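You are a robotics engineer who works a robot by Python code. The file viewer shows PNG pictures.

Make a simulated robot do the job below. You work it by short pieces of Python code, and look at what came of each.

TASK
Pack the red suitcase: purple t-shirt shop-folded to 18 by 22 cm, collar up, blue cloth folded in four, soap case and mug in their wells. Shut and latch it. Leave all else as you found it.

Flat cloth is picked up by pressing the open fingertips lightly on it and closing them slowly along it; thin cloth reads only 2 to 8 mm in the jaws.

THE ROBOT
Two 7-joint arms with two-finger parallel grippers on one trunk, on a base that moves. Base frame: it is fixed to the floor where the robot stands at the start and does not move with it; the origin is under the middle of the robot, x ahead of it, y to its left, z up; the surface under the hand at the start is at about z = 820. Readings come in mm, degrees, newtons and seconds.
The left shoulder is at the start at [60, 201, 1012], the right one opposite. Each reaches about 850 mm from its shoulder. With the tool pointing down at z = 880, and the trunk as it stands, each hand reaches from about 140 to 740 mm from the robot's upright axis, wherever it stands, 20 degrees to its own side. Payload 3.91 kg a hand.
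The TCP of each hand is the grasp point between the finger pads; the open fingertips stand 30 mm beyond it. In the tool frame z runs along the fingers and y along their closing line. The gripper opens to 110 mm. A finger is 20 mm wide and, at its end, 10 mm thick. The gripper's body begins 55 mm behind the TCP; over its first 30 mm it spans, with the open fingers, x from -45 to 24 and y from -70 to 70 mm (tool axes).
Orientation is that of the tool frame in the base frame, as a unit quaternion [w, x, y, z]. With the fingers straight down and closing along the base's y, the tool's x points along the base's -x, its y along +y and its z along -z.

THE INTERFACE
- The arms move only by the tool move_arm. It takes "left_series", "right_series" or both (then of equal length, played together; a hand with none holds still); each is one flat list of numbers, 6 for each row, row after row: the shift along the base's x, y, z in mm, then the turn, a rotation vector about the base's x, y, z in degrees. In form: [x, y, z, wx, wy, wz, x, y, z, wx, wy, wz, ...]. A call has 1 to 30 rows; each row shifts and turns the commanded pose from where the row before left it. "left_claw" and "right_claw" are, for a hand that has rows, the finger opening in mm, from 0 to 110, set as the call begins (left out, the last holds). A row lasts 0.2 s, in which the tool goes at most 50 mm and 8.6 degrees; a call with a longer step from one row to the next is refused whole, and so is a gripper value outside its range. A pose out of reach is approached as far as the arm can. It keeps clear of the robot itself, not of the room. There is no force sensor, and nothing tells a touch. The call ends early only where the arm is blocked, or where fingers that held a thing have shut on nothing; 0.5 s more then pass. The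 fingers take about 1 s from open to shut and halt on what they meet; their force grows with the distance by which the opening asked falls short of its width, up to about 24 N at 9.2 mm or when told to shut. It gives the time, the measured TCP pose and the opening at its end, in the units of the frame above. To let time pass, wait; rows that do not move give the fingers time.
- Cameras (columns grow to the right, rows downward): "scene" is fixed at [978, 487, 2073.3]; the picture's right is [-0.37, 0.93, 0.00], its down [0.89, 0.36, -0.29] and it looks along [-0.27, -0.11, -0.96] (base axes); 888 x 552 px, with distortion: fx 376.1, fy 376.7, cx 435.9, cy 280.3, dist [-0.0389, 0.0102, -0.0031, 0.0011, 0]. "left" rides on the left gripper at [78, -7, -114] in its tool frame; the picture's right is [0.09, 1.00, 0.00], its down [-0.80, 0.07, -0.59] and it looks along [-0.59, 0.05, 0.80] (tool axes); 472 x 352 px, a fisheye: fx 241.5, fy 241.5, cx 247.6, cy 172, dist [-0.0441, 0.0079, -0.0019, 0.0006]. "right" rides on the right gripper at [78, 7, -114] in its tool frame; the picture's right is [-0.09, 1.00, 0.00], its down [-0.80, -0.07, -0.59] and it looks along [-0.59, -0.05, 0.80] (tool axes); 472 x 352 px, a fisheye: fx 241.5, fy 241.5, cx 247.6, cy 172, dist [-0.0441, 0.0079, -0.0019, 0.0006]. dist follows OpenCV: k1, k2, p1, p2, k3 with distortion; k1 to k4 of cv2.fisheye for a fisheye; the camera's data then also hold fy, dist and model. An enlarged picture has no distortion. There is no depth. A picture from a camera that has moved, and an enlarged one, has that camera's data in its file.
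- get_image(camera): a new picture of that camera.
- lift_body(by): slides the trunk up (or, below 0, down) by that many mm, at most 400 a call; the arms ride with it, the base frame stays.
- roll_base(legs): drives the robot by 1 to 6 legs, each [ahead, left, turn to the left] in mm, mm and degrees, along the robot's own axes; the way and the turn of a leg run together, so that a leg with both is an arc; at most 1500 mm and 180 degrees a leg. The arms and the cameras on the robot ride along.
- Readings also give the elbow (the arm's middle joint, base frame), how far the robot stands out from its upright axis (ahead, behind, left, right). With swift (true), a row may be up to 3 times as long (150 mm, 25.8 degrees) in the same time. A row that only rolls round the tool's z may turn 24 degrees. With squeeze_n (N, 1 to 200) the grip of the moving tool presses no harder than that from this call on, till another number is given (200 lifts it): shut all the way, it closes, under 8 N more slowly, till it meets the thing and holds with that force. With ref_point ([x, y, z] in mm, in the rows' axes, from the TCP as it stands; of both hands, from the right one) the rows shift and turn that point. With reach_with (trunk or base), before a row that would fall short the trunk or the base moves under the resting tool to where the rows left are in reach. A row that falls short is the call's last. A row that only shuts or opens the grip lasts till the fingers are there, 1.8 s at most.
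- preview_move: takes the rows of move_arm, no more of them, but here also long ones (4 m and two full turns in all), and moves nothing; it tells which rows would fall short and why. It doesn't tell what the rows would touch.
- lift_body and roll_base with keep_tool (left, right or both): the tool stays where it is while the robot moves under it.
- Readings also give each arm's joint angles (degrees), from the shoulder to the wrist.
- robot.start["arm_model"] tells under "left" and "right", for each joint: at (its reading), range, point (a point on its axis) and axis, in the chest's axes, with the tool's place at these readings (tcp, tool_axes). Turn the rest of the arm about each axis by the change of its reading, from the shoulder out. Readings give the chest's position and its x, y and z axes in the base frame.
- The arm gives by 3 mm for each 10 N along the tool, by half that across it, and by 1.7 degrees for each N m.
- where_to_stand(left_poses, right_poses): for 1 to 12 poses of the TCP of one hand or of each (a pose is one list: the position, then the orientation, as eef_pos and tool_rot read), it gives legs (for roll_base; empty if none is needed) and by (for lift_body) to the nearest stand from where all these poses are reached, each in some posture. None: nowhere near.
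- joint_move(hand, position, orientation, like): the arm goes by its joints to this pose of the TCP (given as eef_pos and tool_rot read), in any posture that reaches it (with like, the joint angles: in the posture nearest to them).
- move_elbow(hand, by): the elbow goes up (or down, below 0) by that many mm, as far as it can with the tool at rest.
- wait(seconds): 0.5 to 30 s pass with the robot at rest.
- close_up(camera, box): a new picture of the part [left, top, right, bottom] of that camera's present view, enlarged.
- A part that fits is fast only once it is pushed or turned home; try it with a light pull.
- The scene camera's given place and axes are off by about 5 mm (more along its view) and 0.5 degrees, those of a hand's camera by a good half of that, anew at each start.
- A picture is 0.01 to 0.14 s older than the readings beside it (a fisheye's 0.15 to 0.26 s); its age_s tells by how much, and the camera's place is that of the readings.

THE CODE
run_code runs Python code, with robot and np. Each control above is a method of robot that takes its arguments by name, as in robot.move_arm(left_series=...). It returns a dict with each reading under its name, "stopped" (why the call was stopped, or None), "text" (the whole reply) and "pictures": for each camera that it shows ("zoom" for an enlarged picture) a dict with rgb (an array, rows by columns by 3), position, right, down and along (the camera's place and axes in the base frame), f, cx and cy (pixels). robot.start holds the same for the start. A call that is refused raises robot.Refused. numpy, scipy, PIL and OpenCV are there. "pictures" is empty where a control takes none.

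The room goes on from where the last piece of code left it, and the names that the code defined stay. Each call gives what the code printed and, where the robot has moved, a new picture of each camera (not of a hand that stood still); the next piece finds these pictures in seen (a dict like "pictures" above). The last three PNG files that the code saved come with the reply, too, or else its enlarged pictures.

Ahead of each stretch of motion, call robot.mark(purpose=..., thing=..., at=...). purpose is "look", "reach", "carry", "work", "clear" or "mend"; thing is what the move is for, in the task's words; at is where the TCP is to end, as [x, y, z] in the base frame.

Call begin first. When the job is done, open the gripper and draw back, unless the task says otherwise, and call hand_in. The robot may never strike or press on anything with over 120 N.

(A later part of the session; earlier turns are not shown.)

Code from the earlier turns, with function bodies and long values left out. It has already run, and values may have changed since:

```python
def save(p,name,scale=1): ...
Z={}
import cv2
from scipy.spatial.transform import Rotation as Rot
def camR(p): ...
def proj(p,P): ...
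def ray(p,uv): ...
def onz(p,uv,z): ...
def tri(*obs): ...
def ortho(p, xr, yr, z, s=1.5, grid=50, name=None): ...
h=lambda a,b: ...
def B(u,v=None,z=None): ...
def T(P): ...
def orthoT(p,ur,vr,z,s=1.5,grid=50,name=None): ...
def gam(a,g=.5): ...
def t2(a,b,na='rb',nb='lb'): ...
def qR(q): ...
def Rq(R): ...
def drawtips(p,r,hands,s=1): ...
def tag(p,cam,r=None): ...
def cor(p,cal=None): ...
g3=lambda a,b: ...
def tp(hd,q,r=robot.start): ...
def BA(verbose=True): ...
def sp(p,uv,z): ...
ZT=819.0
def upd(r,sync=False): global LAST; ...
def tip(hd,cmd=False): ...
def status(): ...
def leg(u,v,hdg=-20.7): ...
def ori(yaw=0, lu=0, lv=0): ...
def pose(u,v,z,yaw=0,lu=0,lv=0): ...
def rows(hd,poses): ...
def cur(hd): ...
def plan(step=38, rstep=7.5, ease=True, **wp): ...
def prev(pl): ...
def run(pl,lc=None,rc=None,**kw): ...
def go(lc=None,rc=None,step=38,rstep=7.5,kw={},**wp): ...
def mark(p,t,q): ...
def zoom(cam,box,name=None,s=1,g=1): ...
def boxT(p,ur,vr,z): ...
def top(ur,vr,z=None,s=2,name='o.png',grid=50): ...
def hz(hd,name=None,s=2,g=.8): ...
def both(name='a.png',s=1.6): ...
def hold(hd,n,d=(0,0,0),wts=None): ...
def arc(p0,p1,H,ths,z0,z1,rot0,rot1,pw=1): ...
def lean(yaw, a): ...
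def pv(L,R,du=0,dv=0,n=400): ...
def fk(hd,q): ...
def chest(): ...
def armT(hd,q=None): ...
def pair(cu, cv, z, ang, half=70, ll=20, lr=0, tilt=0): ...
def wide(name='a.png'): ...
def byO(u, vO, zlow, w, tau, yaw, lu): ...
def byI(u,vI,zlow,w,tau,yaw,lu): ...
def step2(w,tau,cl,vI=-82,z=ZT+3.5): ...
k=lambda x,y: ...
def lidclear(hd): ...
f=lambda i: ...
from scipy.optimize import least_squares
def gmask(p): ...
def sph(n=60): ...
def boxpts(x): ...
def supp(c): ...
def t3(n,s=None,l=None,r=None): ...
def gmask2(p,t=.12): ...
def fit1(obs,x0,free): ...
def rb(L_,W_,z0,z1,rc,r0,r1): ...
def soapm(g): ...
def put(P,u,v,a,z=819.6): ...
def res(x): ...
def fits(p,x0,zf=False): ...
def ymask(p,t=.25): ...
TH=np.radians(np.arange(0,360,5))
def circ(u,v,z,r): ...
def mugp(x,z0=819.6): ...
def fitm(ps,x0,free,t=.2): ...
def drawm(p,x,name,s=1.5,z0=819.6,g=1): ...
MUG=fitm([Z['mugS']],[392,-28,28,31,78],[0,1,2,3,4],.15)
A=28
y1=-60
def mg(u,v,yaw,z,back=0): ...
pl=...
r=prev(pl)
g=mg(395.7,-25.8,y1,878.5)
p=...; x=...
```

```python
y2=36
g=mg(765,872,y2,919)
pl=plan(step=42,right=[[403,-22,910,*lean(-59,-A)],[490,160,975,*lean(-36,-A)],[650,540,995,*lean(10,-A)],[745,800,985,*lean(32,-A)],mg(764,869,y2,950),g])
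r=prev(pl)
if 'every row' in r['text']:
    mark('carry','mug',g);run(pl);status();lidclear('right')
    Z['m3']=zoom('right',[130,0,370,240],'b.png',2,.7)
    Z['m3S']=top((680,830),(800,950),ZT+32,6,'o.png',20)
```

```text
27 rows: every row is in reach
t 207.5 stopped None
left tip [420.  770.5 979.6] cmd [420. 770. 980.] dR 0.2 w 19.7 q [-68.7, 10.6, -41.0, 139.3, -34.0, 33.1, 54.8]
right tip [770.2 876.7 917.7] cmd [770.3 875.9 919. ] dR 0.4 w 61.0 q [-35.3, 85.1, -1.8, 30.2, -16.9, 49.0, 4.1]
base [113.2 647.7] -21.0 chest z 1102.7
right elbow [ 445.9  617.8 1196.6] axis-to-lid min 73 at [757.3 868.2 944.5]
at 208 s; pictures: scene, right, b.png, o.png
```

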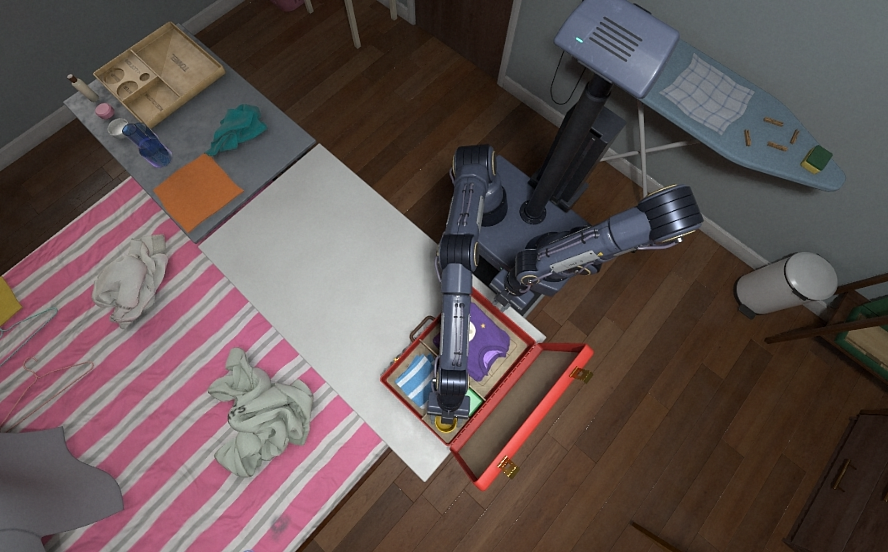

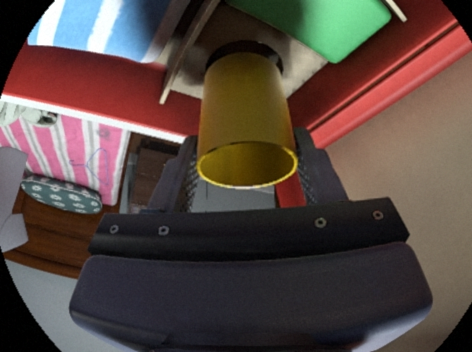

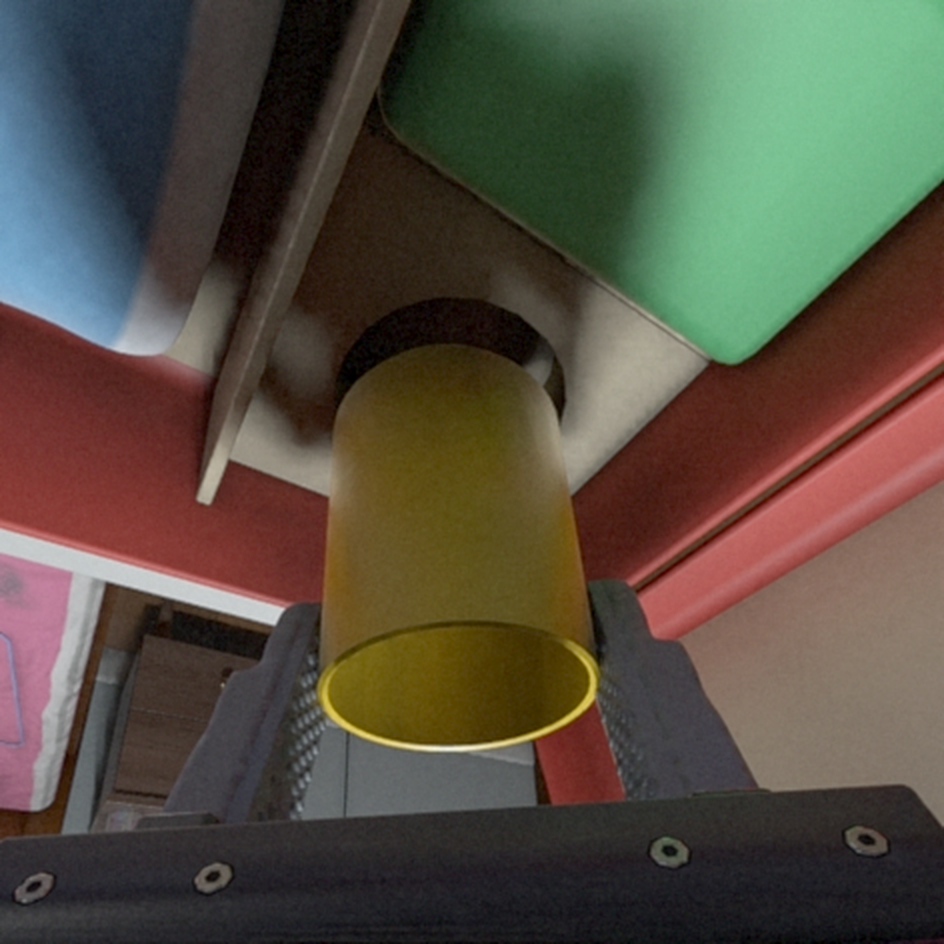

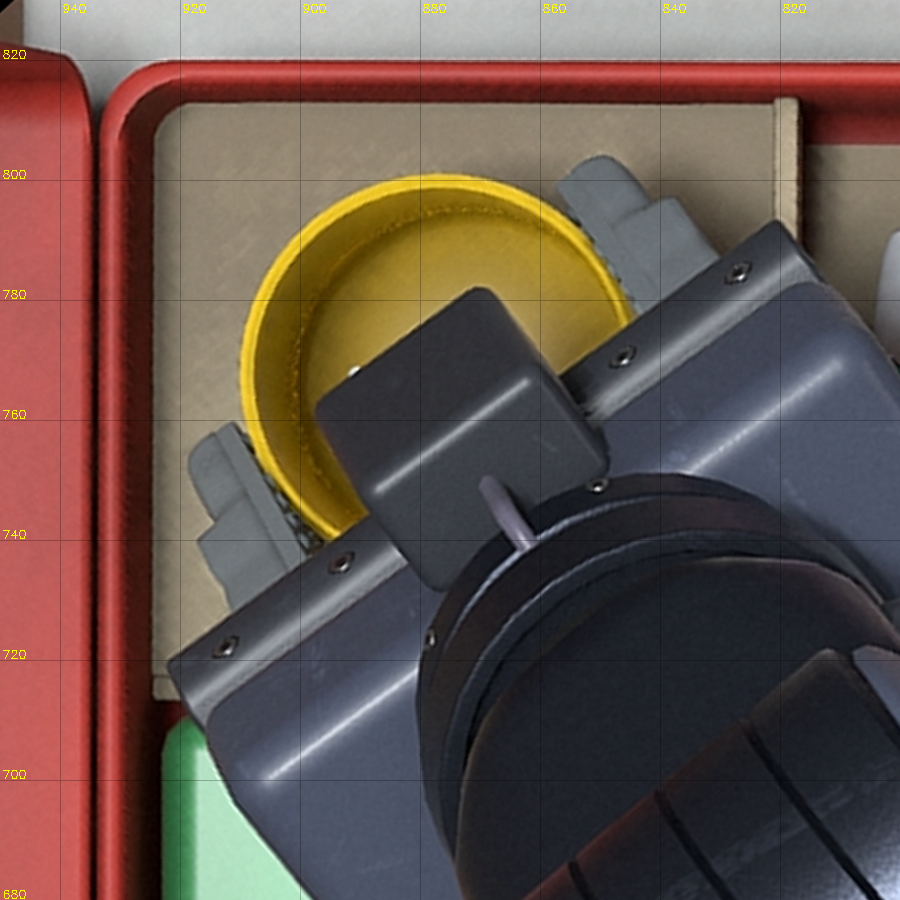

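```python
g=mg(764.2,873,y2,883)
mark('carry','mug',g);go(step=8,right=[mg(764.2,873,y2,913),g]);status()
Z['m4']=zoom('right',[130,0,370,240],'b.png',2,.7)
Z['m4S']=top((680,830),(800,950),ZT+32,6,'o.png',20)
```

```text
t 209.0 stopped None
left tip [419.9 770.5 979.7] cmd [420. 770. 980.] dR 0.2 w 19.7 q [-68.7, 10.6, -41.0, 139.3, -34.0, 33.1, 54.8]
right tip [769.8 877.2 882.8] cmd [769.5 876.9 883. ] dR 0.4 w 61.0 q [-34.5, 88.1, -2.1, 30.3, -17.1, 45.7, 4.4]
base [113.2 647.7] -21.0 chest z 1102.7
at 209 s; pictures: scene, right, b.png, o.png
```

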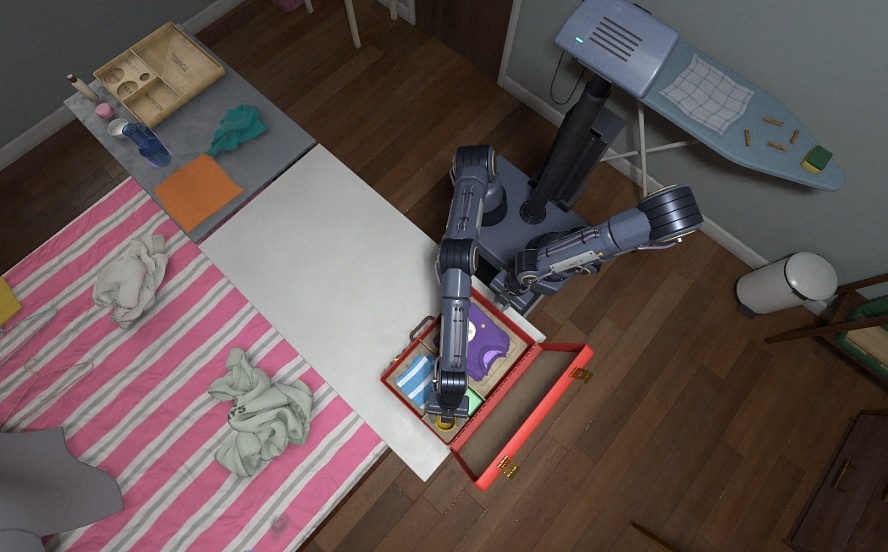

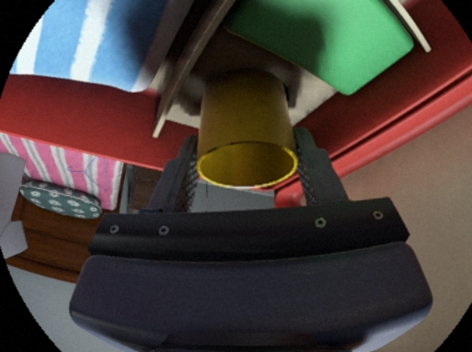

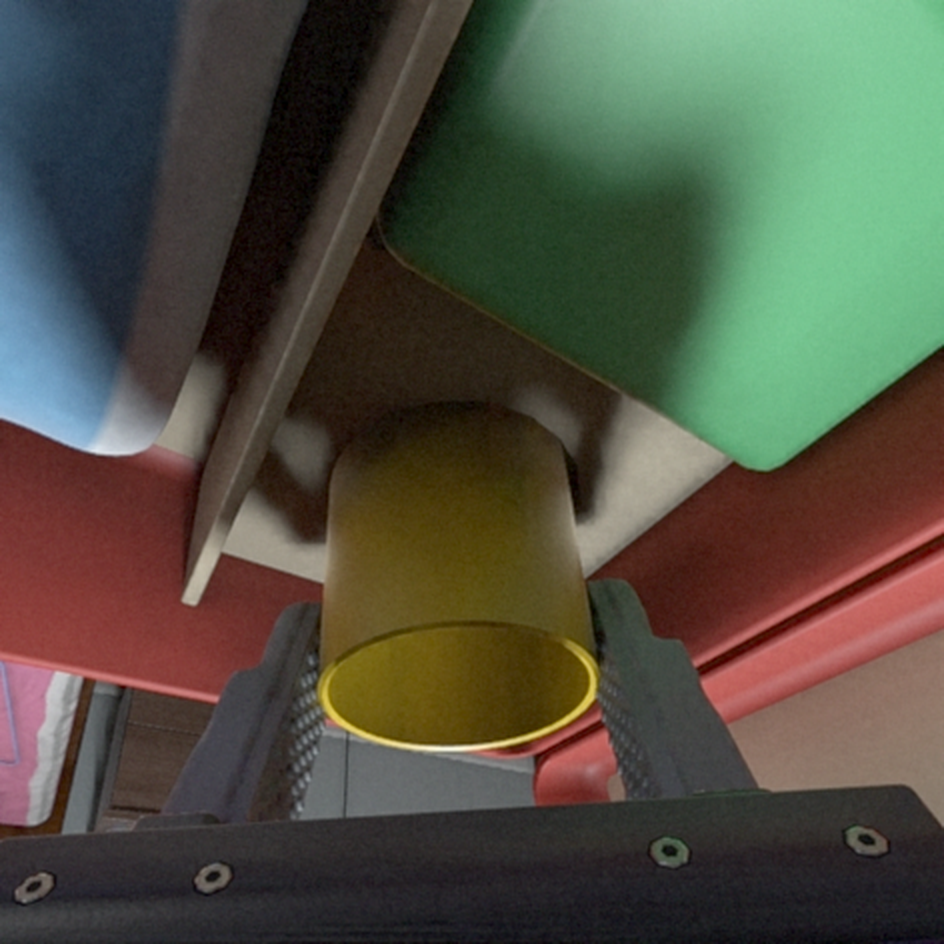

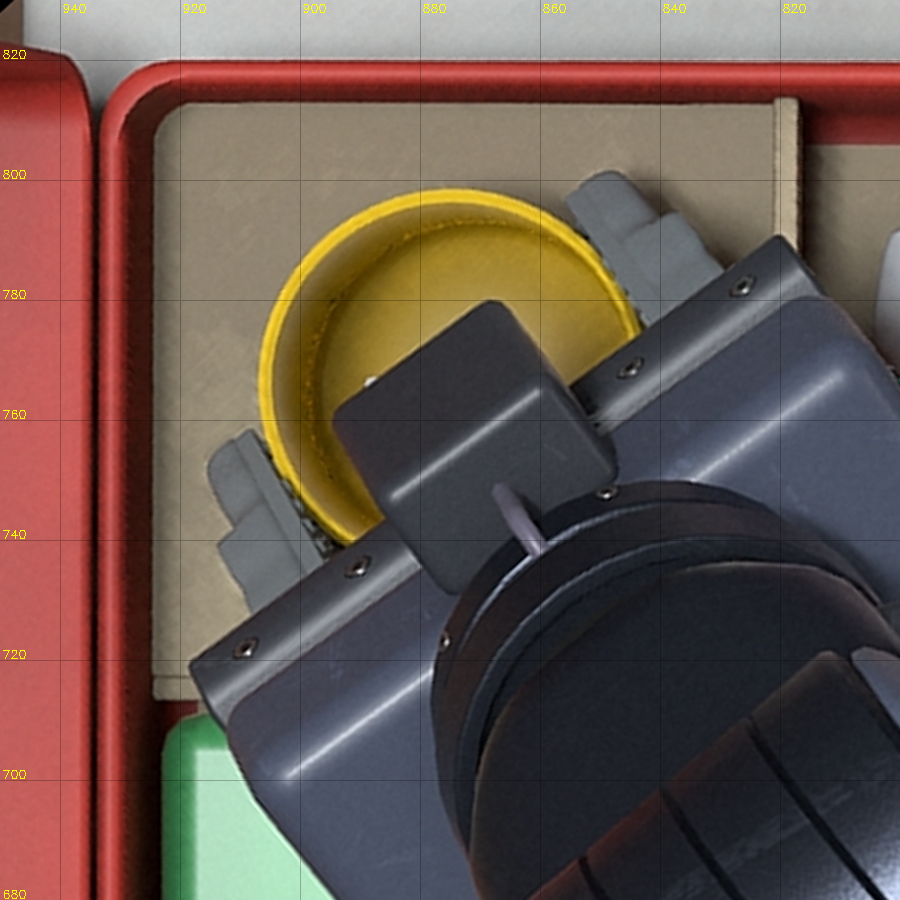

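```python
Z['hA']=zoom('scene',[555,355,605,395],'a.png',1.3);Z['hB']=zoom('scene',[483,448,533,488],'b.png',1.3)
print({n:(Z[n]['cam'] if 'cam' in Z[n] else None,T(Z[n]['position']).round(0)) for n in ('latch','case','c2','stud','l1') if isinstance(Z[n],dict)})
save(np.hstack([cv2.resize(gam(Z[n]['rgb'],.8),None,fx=620/Z[n]['rgb'].shape[0],fy=620/Z[n]['rgb'].shape[0],interpolation=cv2.INTER_CUBIC) for n in ('latch','stud','l1')]),'c.png')
```

```text
{'latch': ('scene', array([ 743.,  801., 2073.])), 'case': ('scene', array([ 743.,  801., 2073.])), 'c2': ('scene', array([ 743.,  801., 2073.])), 'stud': ('left', array([499., 658., 977.])), 'l1': ('left', array([ 448.,  281., 1169.]))}
at 209 s; pictures: a.png, b.png
```

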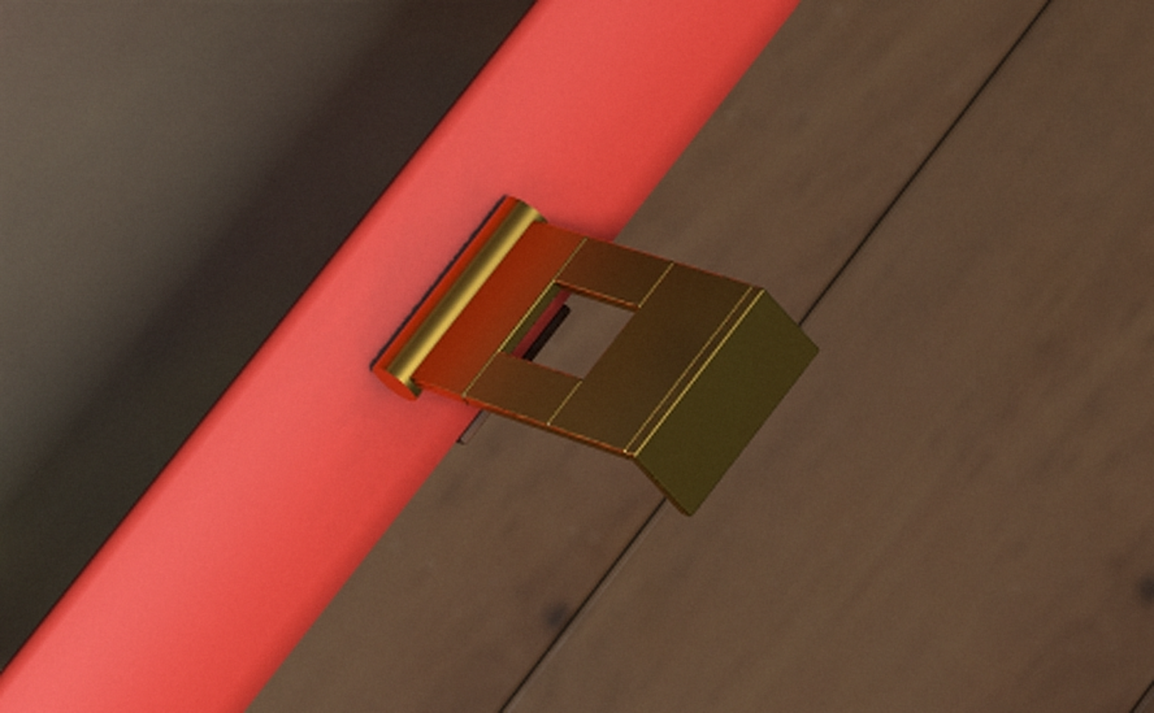

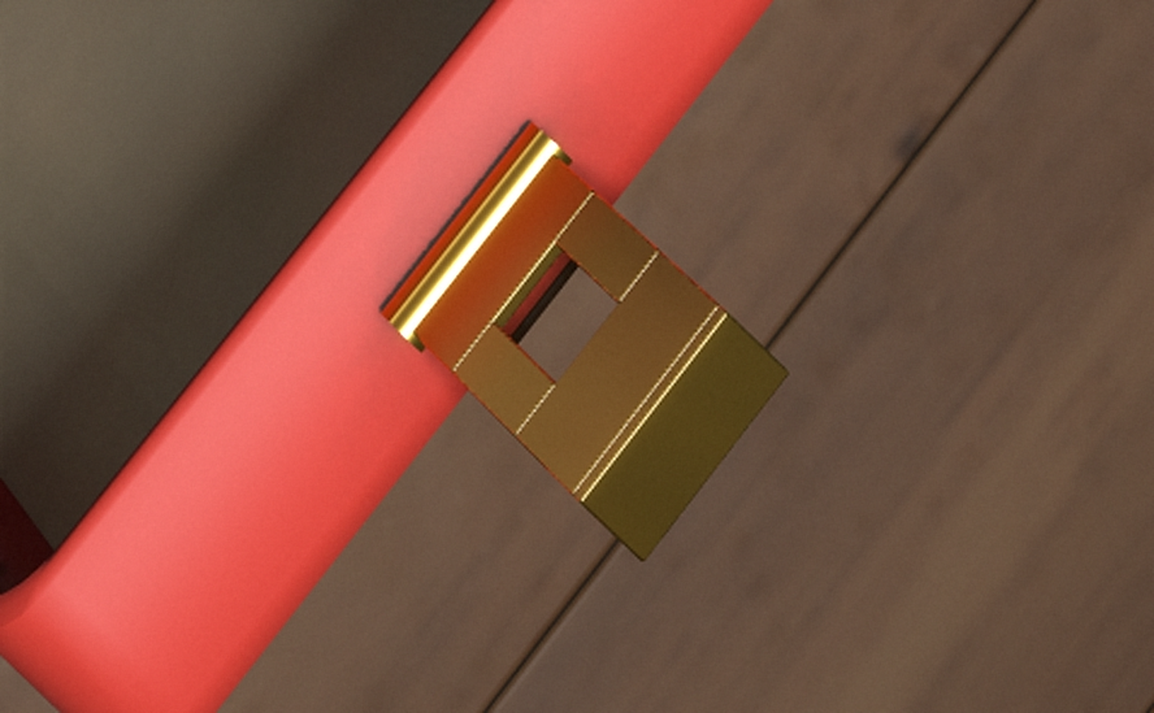

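```python
save(np.hstack([cv2.resize(gam(Z[n]['rgb'],.8),None,fx=620/Z[n]['rgb'].shape[0],fy=620/Z[n]['rgb'].shape[0],interpolation=cv2.INTER_CUBIC) for n in ('stud','l1')]),'d.png')
Z['ll']=zoom('left',[330,60,472,300]);save(gam(Z['ll']['rgb'],.7),'e.png',1.6)
print(list(Z.keys()))
```

```text
['shirt', 'case', 'cloth', 'wells', 'latch', 'side', 'mug', 'collar', 'rz', 'lz', 'base', 'rz2', 'rz3', 'lz2', 'all', 'rb', 'lb', 'lb2', 'fl', 'fr', 'hl', 'hr', 'l1', 'c2', 'w1', 'wa', 'wb', 'lidL', 'lidR', 'stud', 'soS', 'soL', 'soR', 'weL', 'weR', 'weS', 'so2', 'so3', 'so4', 'so5', 'so6', 'so7', 'so8', 'so9', 'mugS', 'm1', 'm1S', 'm2', 'm3', 'm3S', 'm4', 'm4S', 'hA', 'hB', 'll']
at 209 s; pictures: d.png, e.png
```

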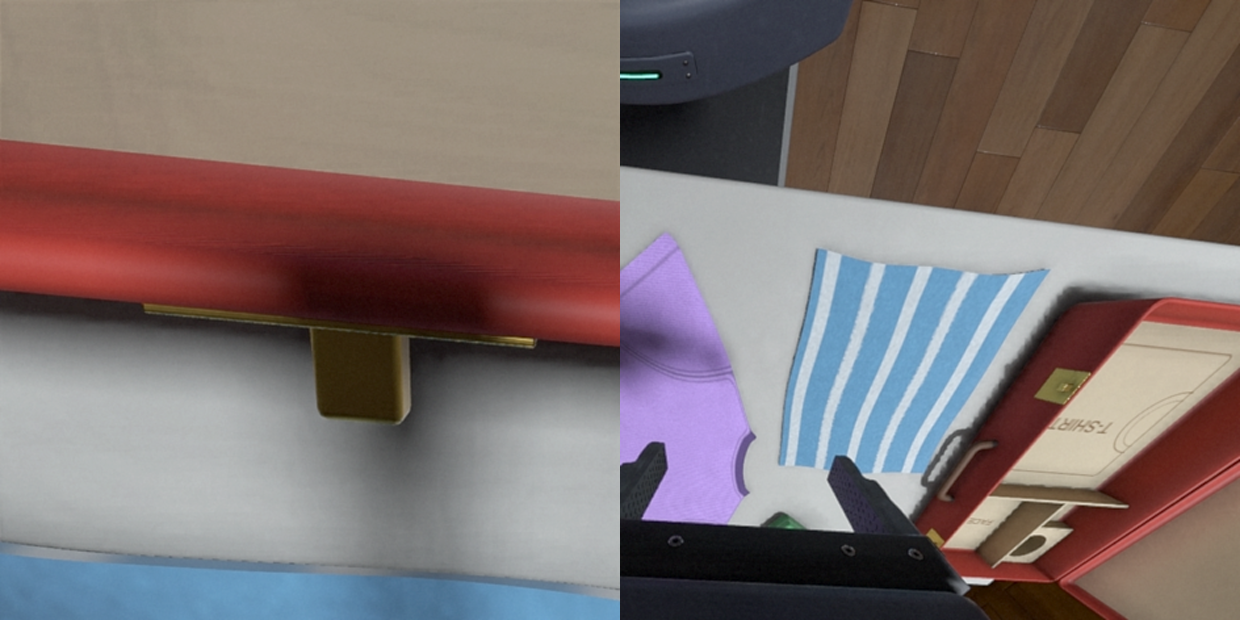

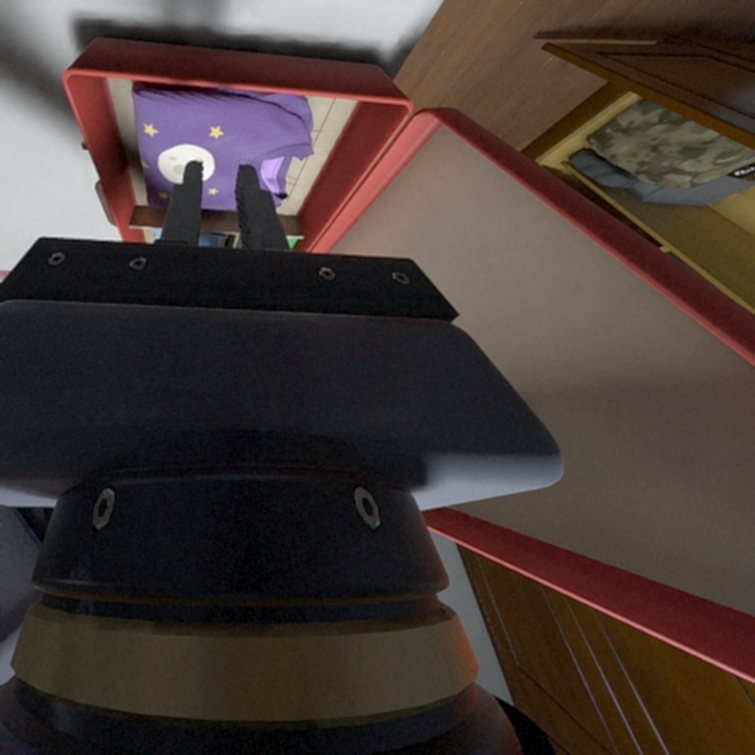

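```python
g=[600,500,960,80,*lean(80,-35)[1:]]
mark('clear','mug',g)
run(dict(right=hold('right',3,(0,0,.5))),None,71);status()
pl=plan(right=[mg(764.2,873,y2,886,18),mg(764.2,873,y2,895,60),[690,700,975,*lean(55,-31)],g])
r=prev(pl)
if 'every row' in r['text']:
    run(pl);status()
    Z['pk']=top((390,830),(630,950),ZT+25,3,'o.png',50)
```

```text
t 210.2 stopped None
left tip [420.  770.5 979.7] cmd [420. 770. 980.] dR 0.2 w 19.7 q [-68.7, 10.6, -41.0, 139.3, -34.0, 33.1, 54.8]
right tip [769.5 877.1 882.5] cmd [769.5 876.9 883.5] dR 0.4 w 71.0 q [-34.5, 88.0, -2.1, 30.5, -17.1, 45.7, 4.4]
base [113.2 647.7] -21.0 chest z 1102.7
14 rows: every row is in reach
t 214.2 stopped None
left tip [420.1 769.4 980.1] cmd [420. 770. 980.] dR 0.2 w 19.7 q [-68.6, 10.5, -41.0, 139.2, -33.9, 33.4, 54.6]
right tip [600.2 500.5 958.9] cmd [600. 500. 960.] dR 0.2 w 71.0 q [36.0, 38.6, 39.4, 100.4, -11.9, 43.9, -77.3]
base [113.2 647.7] -21.0 chest z 1102.1
at 214 s; pictures: scene, right, o.png
```

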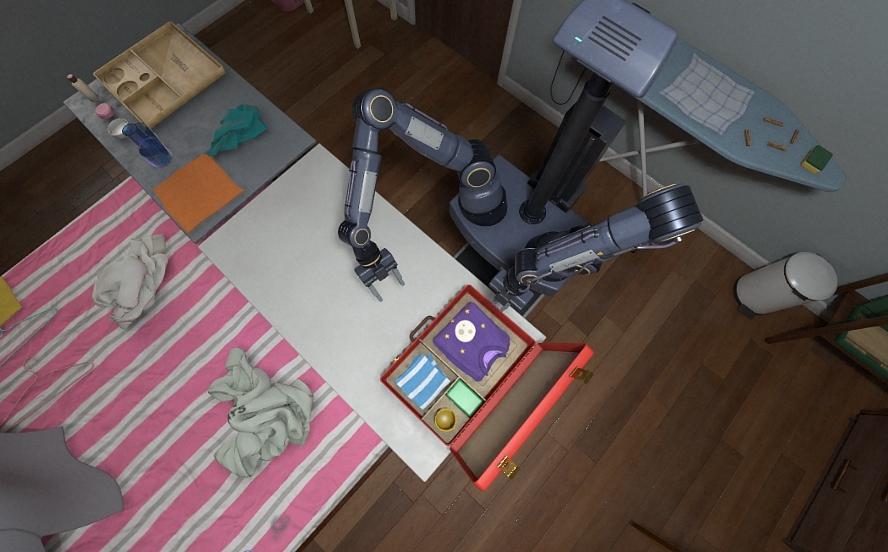

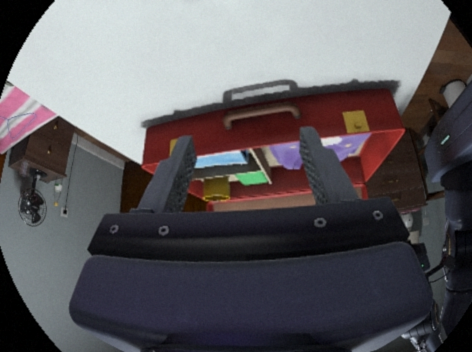

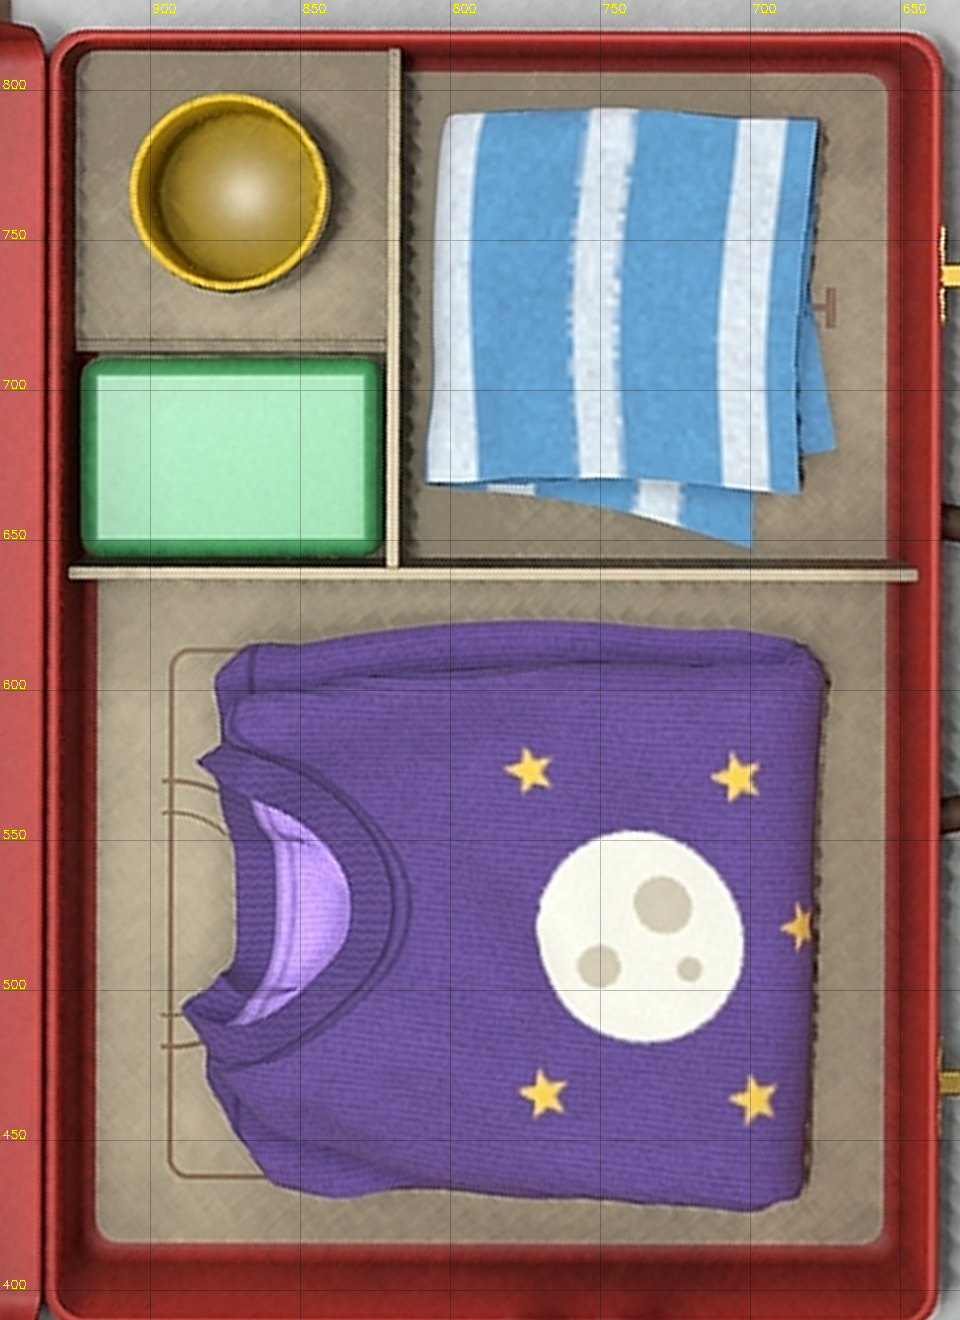

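```python
p=zoom('scene',[440,330,610,500]);Z['lidS']=p
orthoT(cor(p),(380,840),(950,1100),1175,3,20,'a.png');orthoT(cor(p),(380,840),(900,1000),899,3,20,'b.png')
import PIL.Image as I
a=np.array(I.open('a.png'));b=np.array(I.open('b.png'));save(np.hstack([a,b]),'c2.png')
Z['stR']=zoom('right',[325,85,395,155],'z.png',1.5,.7)
Z['frR']=zoom('right',[130,50,420,230],'y.png',2.5,.7)
```

```text
at 214 s; pictures: c2.png, z.png, y.png
```

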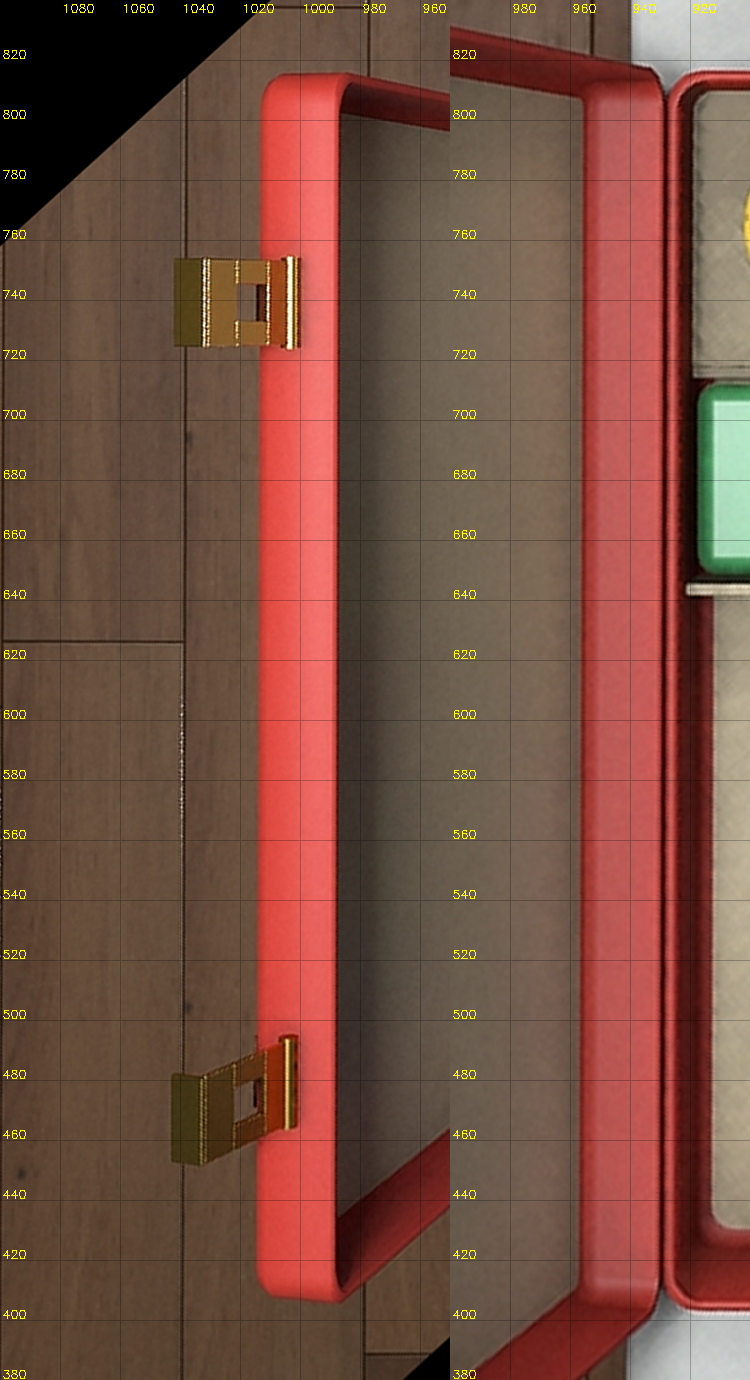

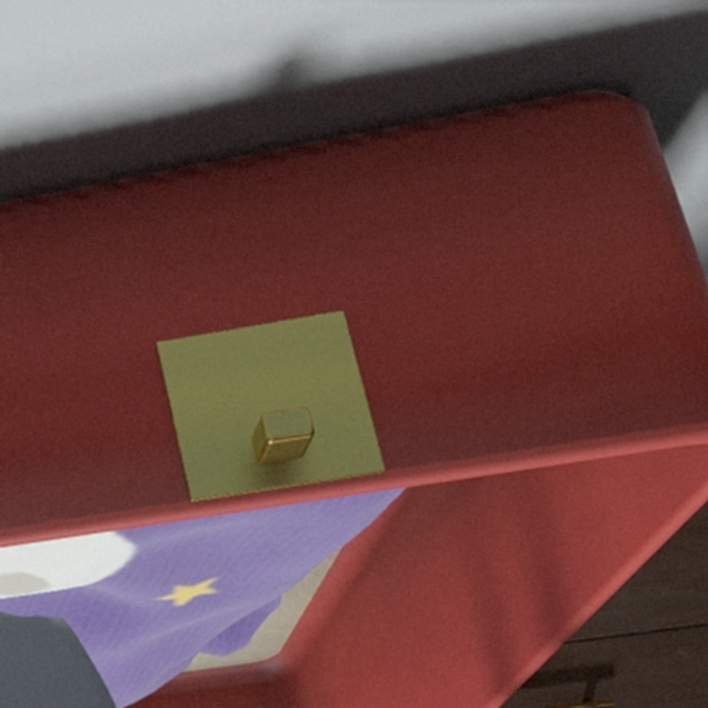

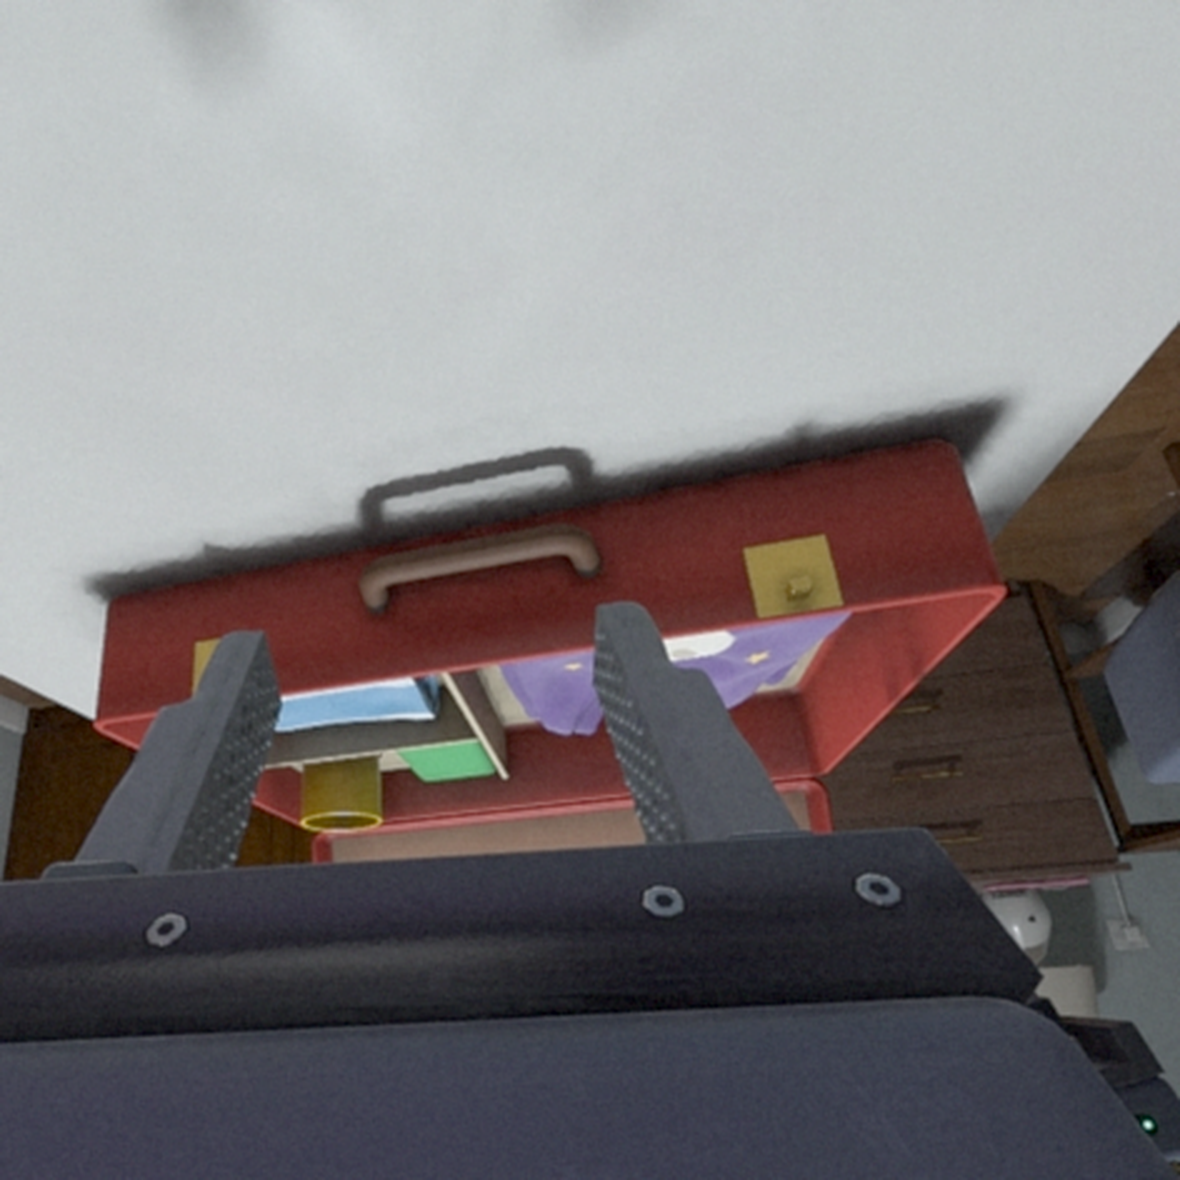

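```python
def onv(p,uv,v):
    p=cor(p);o=T(p['position']);d=T(ray(p,uv));return o+d*(v-o[1])/d[1]
f15=lambda x,y:((x+.5)/1.5-.5,(y+.5)/1.5-.5)
for n,uv,v in(('plate',(158,342),643),('plate',(345,311),643),('plate',(192,501),643),('plate',(385,471),643),('rim',(300,502),646),('stud end',(287,423),635),('foot',(300,140),645)):
    print(n,onv(Z['stR'],f15(*uv),v).round(1))
HV,HZ,LR,LD=929.,897.,284.,29.
def lp(ang,r,n):  # lid point: radius r along rim plane, n toward outer side; ang = opening angle
    a=np.radians(ang);return np.array([HV-r*np.cos(a)+n*np.sin(a),HZ+r*np.sin(a)+n*np.cos(a)])
print(lp(102,LR,0),lp(102,LR,LD))
def ori2(th,ph):
    # tool pitched about u by th (body toward +v positive), then leaned by ph toward -u about closing axis -> yaw,lu,lv
    M=Rot.from_euler('x',-th,degrees=True).as_matrix()@Rot.from_euler('y',-ph,degrees=True).as_matrix()
    zz=M[:,2];a=np.degrees(np.arccos(zz[2]));n=np.hypot(zz[0],zz[1]);lu,lv=a*zz[0]/n,a*zz[1]/n
    Y=Rot.from_rotvec(np.radians([-lv,lu,0])).as_matrix().T@M
    return [np.degrees(np.arctan2(Y[1,0],Y[0,0])),lu,lv]
print(ori2(-30,25),ori2(-65,10))
Z['lidfit']=None
for th0,ph0,u0 in((-25,25,560),(-15,30,550),(-20,20,560)):
    W=[[580,700,1130,*ori2(-30,20)],[u0,985,1215,*ori2(th0,ph0)],[u0,1005,1160,*ori2(th0,ph0)]]
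    for ang in (80,60,40,20,4):
        f=1-ang/102;W.append([u0,*lp(ang,272,14),*ori2(th0+(-68-th0)*f,ph0+(10-ph0)*f)])
    print(th0,ph0);pv([[345,820,970,0,-3,0]]*len(W),W,n=400)
```

```text
plate [495.4 643.  861.4]
plate [463.9 643.  861.6]
plate [495.5 643.  894.1]
plate [464.2 643.  893.9]
rim [477.5 646.  896. ]
stud end [480.  635.  885.9]
foot [463.2 645.  822.9]
[ 988.  1174.8] [1016.4 1168.8]
[np.float64(-6.799081781811142), np.float64(-26.11515300414823), np.float64(-28.002063173780936)] [np.float64(-6.380322450333491), np.float64(-12.490732152238238), np.float64(-64.20144988519677)]
-25 25
every row is in reach
-15 30
every row is in reach
-20 20
every row is in reach
at 214 s; pictures: scene
```

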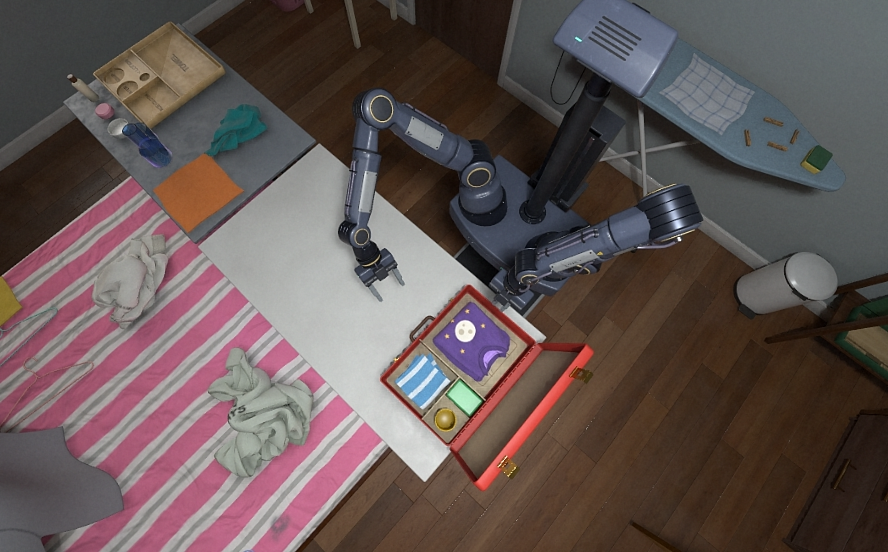

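```python
HZ=896.5;U0=590
def cage(ang,r0=None,n0=None):
    rho=np.interp(ang,[3,40,102],[18,8,-27]);ph=np.interp(ang,[3,40,70,102],[8,8,14,25])
    r0=np.interp(ang,[3,30,102],[266,262,258]) if r0 is None else r0
    n0=np.interp(ang,[3,60,102],[16.6,14.5,16]) if n0 is None else n0
    return [U0,*lp(ang,r0,n0),*ori2(ang-90+rho,ph)]
g=cage(102);b=np.array([-np.sin(np.radians(25)),-np.cos(np.radians(25))*np.sin(np.radians(15)),np.cos(np.radians(25))*np.cos(np.radians(15))])
hov=[*(np.array(g[:3])+b*56+[18,6,0]),*g[3:]];print(np.round(g,1),np.round(hov,1))
LP=[330,890,965,0,0,0]
W=[[590,700,1110,40,-15,-28],[585,900,1200,5,-24,-16],hov,g]+[cage(a) for a in (90,75,60,45,30,15,3)]
pv([[360,830,975,0,-5,0]]+[LP]*(len(W)-1),W)
pl=plan(step=44,left=[[370,810,975,0,-7,0],[335,875,967,0,-1,0],LP],right=W[:3]);r=prev(pl)
if 'every row' in r['text']:
    mark('reach','suitcase lid',hov);run(pl,20,56);status();lidclear('left')
    Z['l2']=zoom('right',[130,20,370,260],'b.png',2,.7)
```

```text
[ 590.   998.3 1145.5   -3.3  -25.3  -14. ] [ 584.3  991.2 1194.6   -3.3  -25.3  -14. ]
right hand would fall short: row 3 (row 3: joint 4 at its end (1 is at the shoulder); short by 5.0 mm and 0.0 degrees; another posture of the arm reaches the last pose; with reach_with the robot looks for a place from which the rows are in reach)
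14 rows: right hand would fall short: row 14 (row 14: joint 4 at its end (1 is at the shoulder); short by 5.0 mm and 0.0 degrees; no clear posture reaches the last pose from here; it does with the base 71.0 mm ahead and 71.0 to the left; it does with the tool turned by [5.0, -14.0, 2.0] degrees about the base axes; with reach_with the robot looks for a place from which the rows are in reach)
at 214 s; pictures: scene
```

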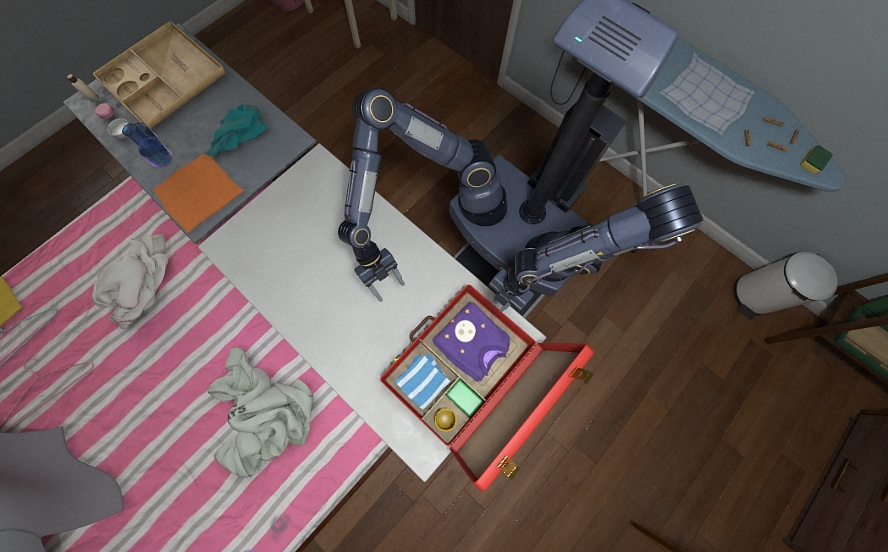

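```python
U0=582
def cage(ang,r0=None,n0=None):
    rho=np.interp(ang,[3,40,102],[18,7,-32]);ph=np.interp(ang,[3,40,70,102],[8,8,14,25])
    r0=np.interp(ang,[3,30,102],[266,262,256]) if r0 is None else r0
    n0=np.interp(ang,[3,60,102],[16.6,14.5,21]) if n0 is None else n0
    return [U0,*lp(ang,r0,n0),*ori2(ang-90+rho,ph)]
g=cage(102);b=np.array([-np.sin(np.radians(25)),-np.cos(np.radians(25))*np.sin(np.radians(20)),np.cos(np.radians(25))*np.cos(np.radians(20))])
hov=[*(np.array(g[:3])+b*58+[8,3,0]),*g[3:]];print(np.round(g,1),np.round(hov,1))
W=[[590,700,1110,40,-15,-28],[580,900,1195,5,-24,-20],hov,g]+[cage(a) for a in (90,75,60,45,30,15,3)]
pv([[360,830,975,0,-5,0]]+[LP]*(len(W)-1),W)
pl=plan(step=44,left=[[370,810,975,0,-7,0],[335,875,967,0,-1,0],LP],right=W[:3]);r=prev(pl)
if 'every row' in r['text']:
    mark('reach','suitcase lid',hov);run(pl,20,54);status();lidclear('left')
    Z['l2']=zoom('right',[130,20,370,260],'b.png',2,.7)
```

```text
[ 582.  1002.8 1142.5   -4.5  -25.5  -18.7] [ 565.5  987.8 1191.9   -4.5  -25.5  -18.7]
every row is in reach
14 rows: every row is in reach
t 219.5 stopped None
left tip [329.9 890.2 964.7] cmd [330. 890. 965.] dR 0.3 w 19.7 q [-5.1, -9.4, -6.2, 146.5, -30.0, 46.7, 20.7]
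right tip [ 565.5  987.7 1191.8] cmd [ 565.5  987.8 1191.9] dR 0.2 w 54.0 q [-60.5, 63.9, 3.6, 33.1, -26.2, 72.0, 67.1]
base [113.2 647.7] -21.0 chest z 1103.3
left elbow [ 117.   969.5 1414.7] axis-to-lid min 98 at [328.5 890.1 995.1]
at 219 s; pictures: scene, right, left, b.png
```

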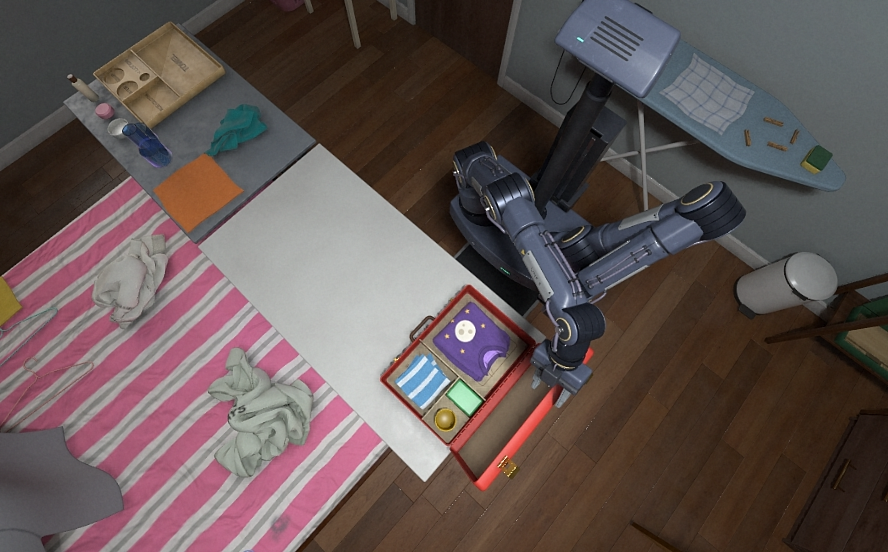

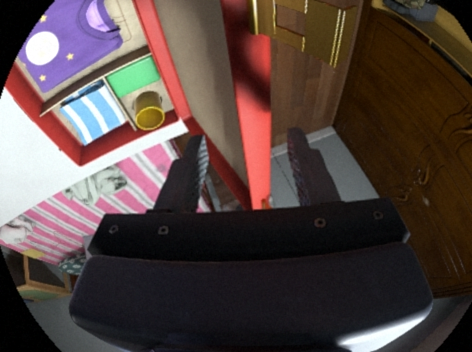

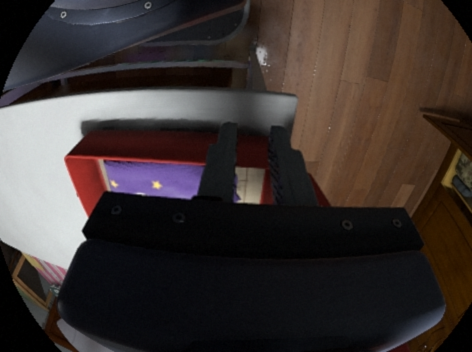

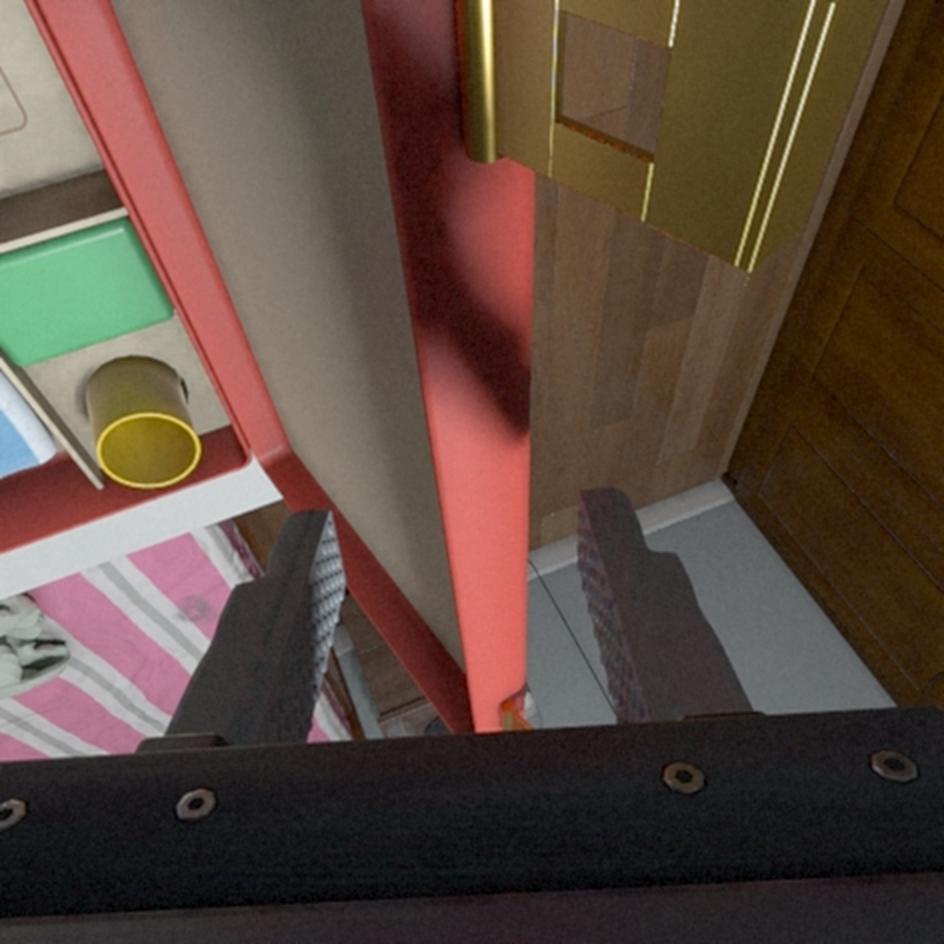

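```python
p=Z['l2'];im=gam(p['rgb'],.7).copy()
def pl3(im,p,P,c=(0,255,0)):
    q=proj(cor(p),B(np.array(P,float)));cv2.polylines(im,[(q*16).astype(np.int32)],False,c,1,cv2.LINE_AA,4)
for n in (0,29): pl3(im,p,[[u,*lp(102,284,n)] for u in np.linspace(480,800,8)])
pl3(im,p,[[u,HV,HZ] for u in np.linspace(480,810,8)],(0,0,255))
save(im,'b.png',2)
def onu(p,uv,u):
    p=cor(p);o=T(p['position']);d=T(ray(p,uv));return o+d*(u-o[0])/d[0]
f13=lambda x,y:((x+.5)/1.3-.5,(y+.5)/1.3-.5)
for n,a,b in(('barrel',(530,208),(483,156)),('slot0',(586,238),(551,176)),('slot1',(673,263),(643,219)),('bend',(762,288),(749,272))):
    X,e=tri((cor(Z['hA']),f13(*a)),(cor(p),h(*b)));print(n,T(X).round(1),e)
for a in (102,90,75,60,45,30):
    P,R=pose(*cage(a));c=T(P+R@[78,7,-114]);d=c[1:]-[HV,HZ];an=np.radians(a)
    print(a,c.round(0),'r,n',round(-d[0]*np.cos(an)+d[1]*np.sin(an)),round(d[0]*np.sin(an)+d[1]*np.cos(an)))
```

```text
barrel [ 475.2  993.7 1209.3] [2.6, 2.6]
slot0 [ 475.6  999.4 1215.3] [3.0, 3.0]
slot1 [ 475.2 1005.4 1226.7] [4.3, 4.3]
bend [ 475.  1011.5 1238.3] [5.6, 5.6]
102 [ 450.  976. 1237.] r,n 342 -25
90 [ 458.  910. 1254.] r,n 357 -19
75 [ 468.  826. 1256.] r,n 374 -7
60 [ 476.  745. 1234.] r,n 384 9
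45 [ 482.  675. 1194.] r,n 390 31
30 [ 485.  613. 1131.] r,n 391 45
at 219 s; pictures: b.png
```

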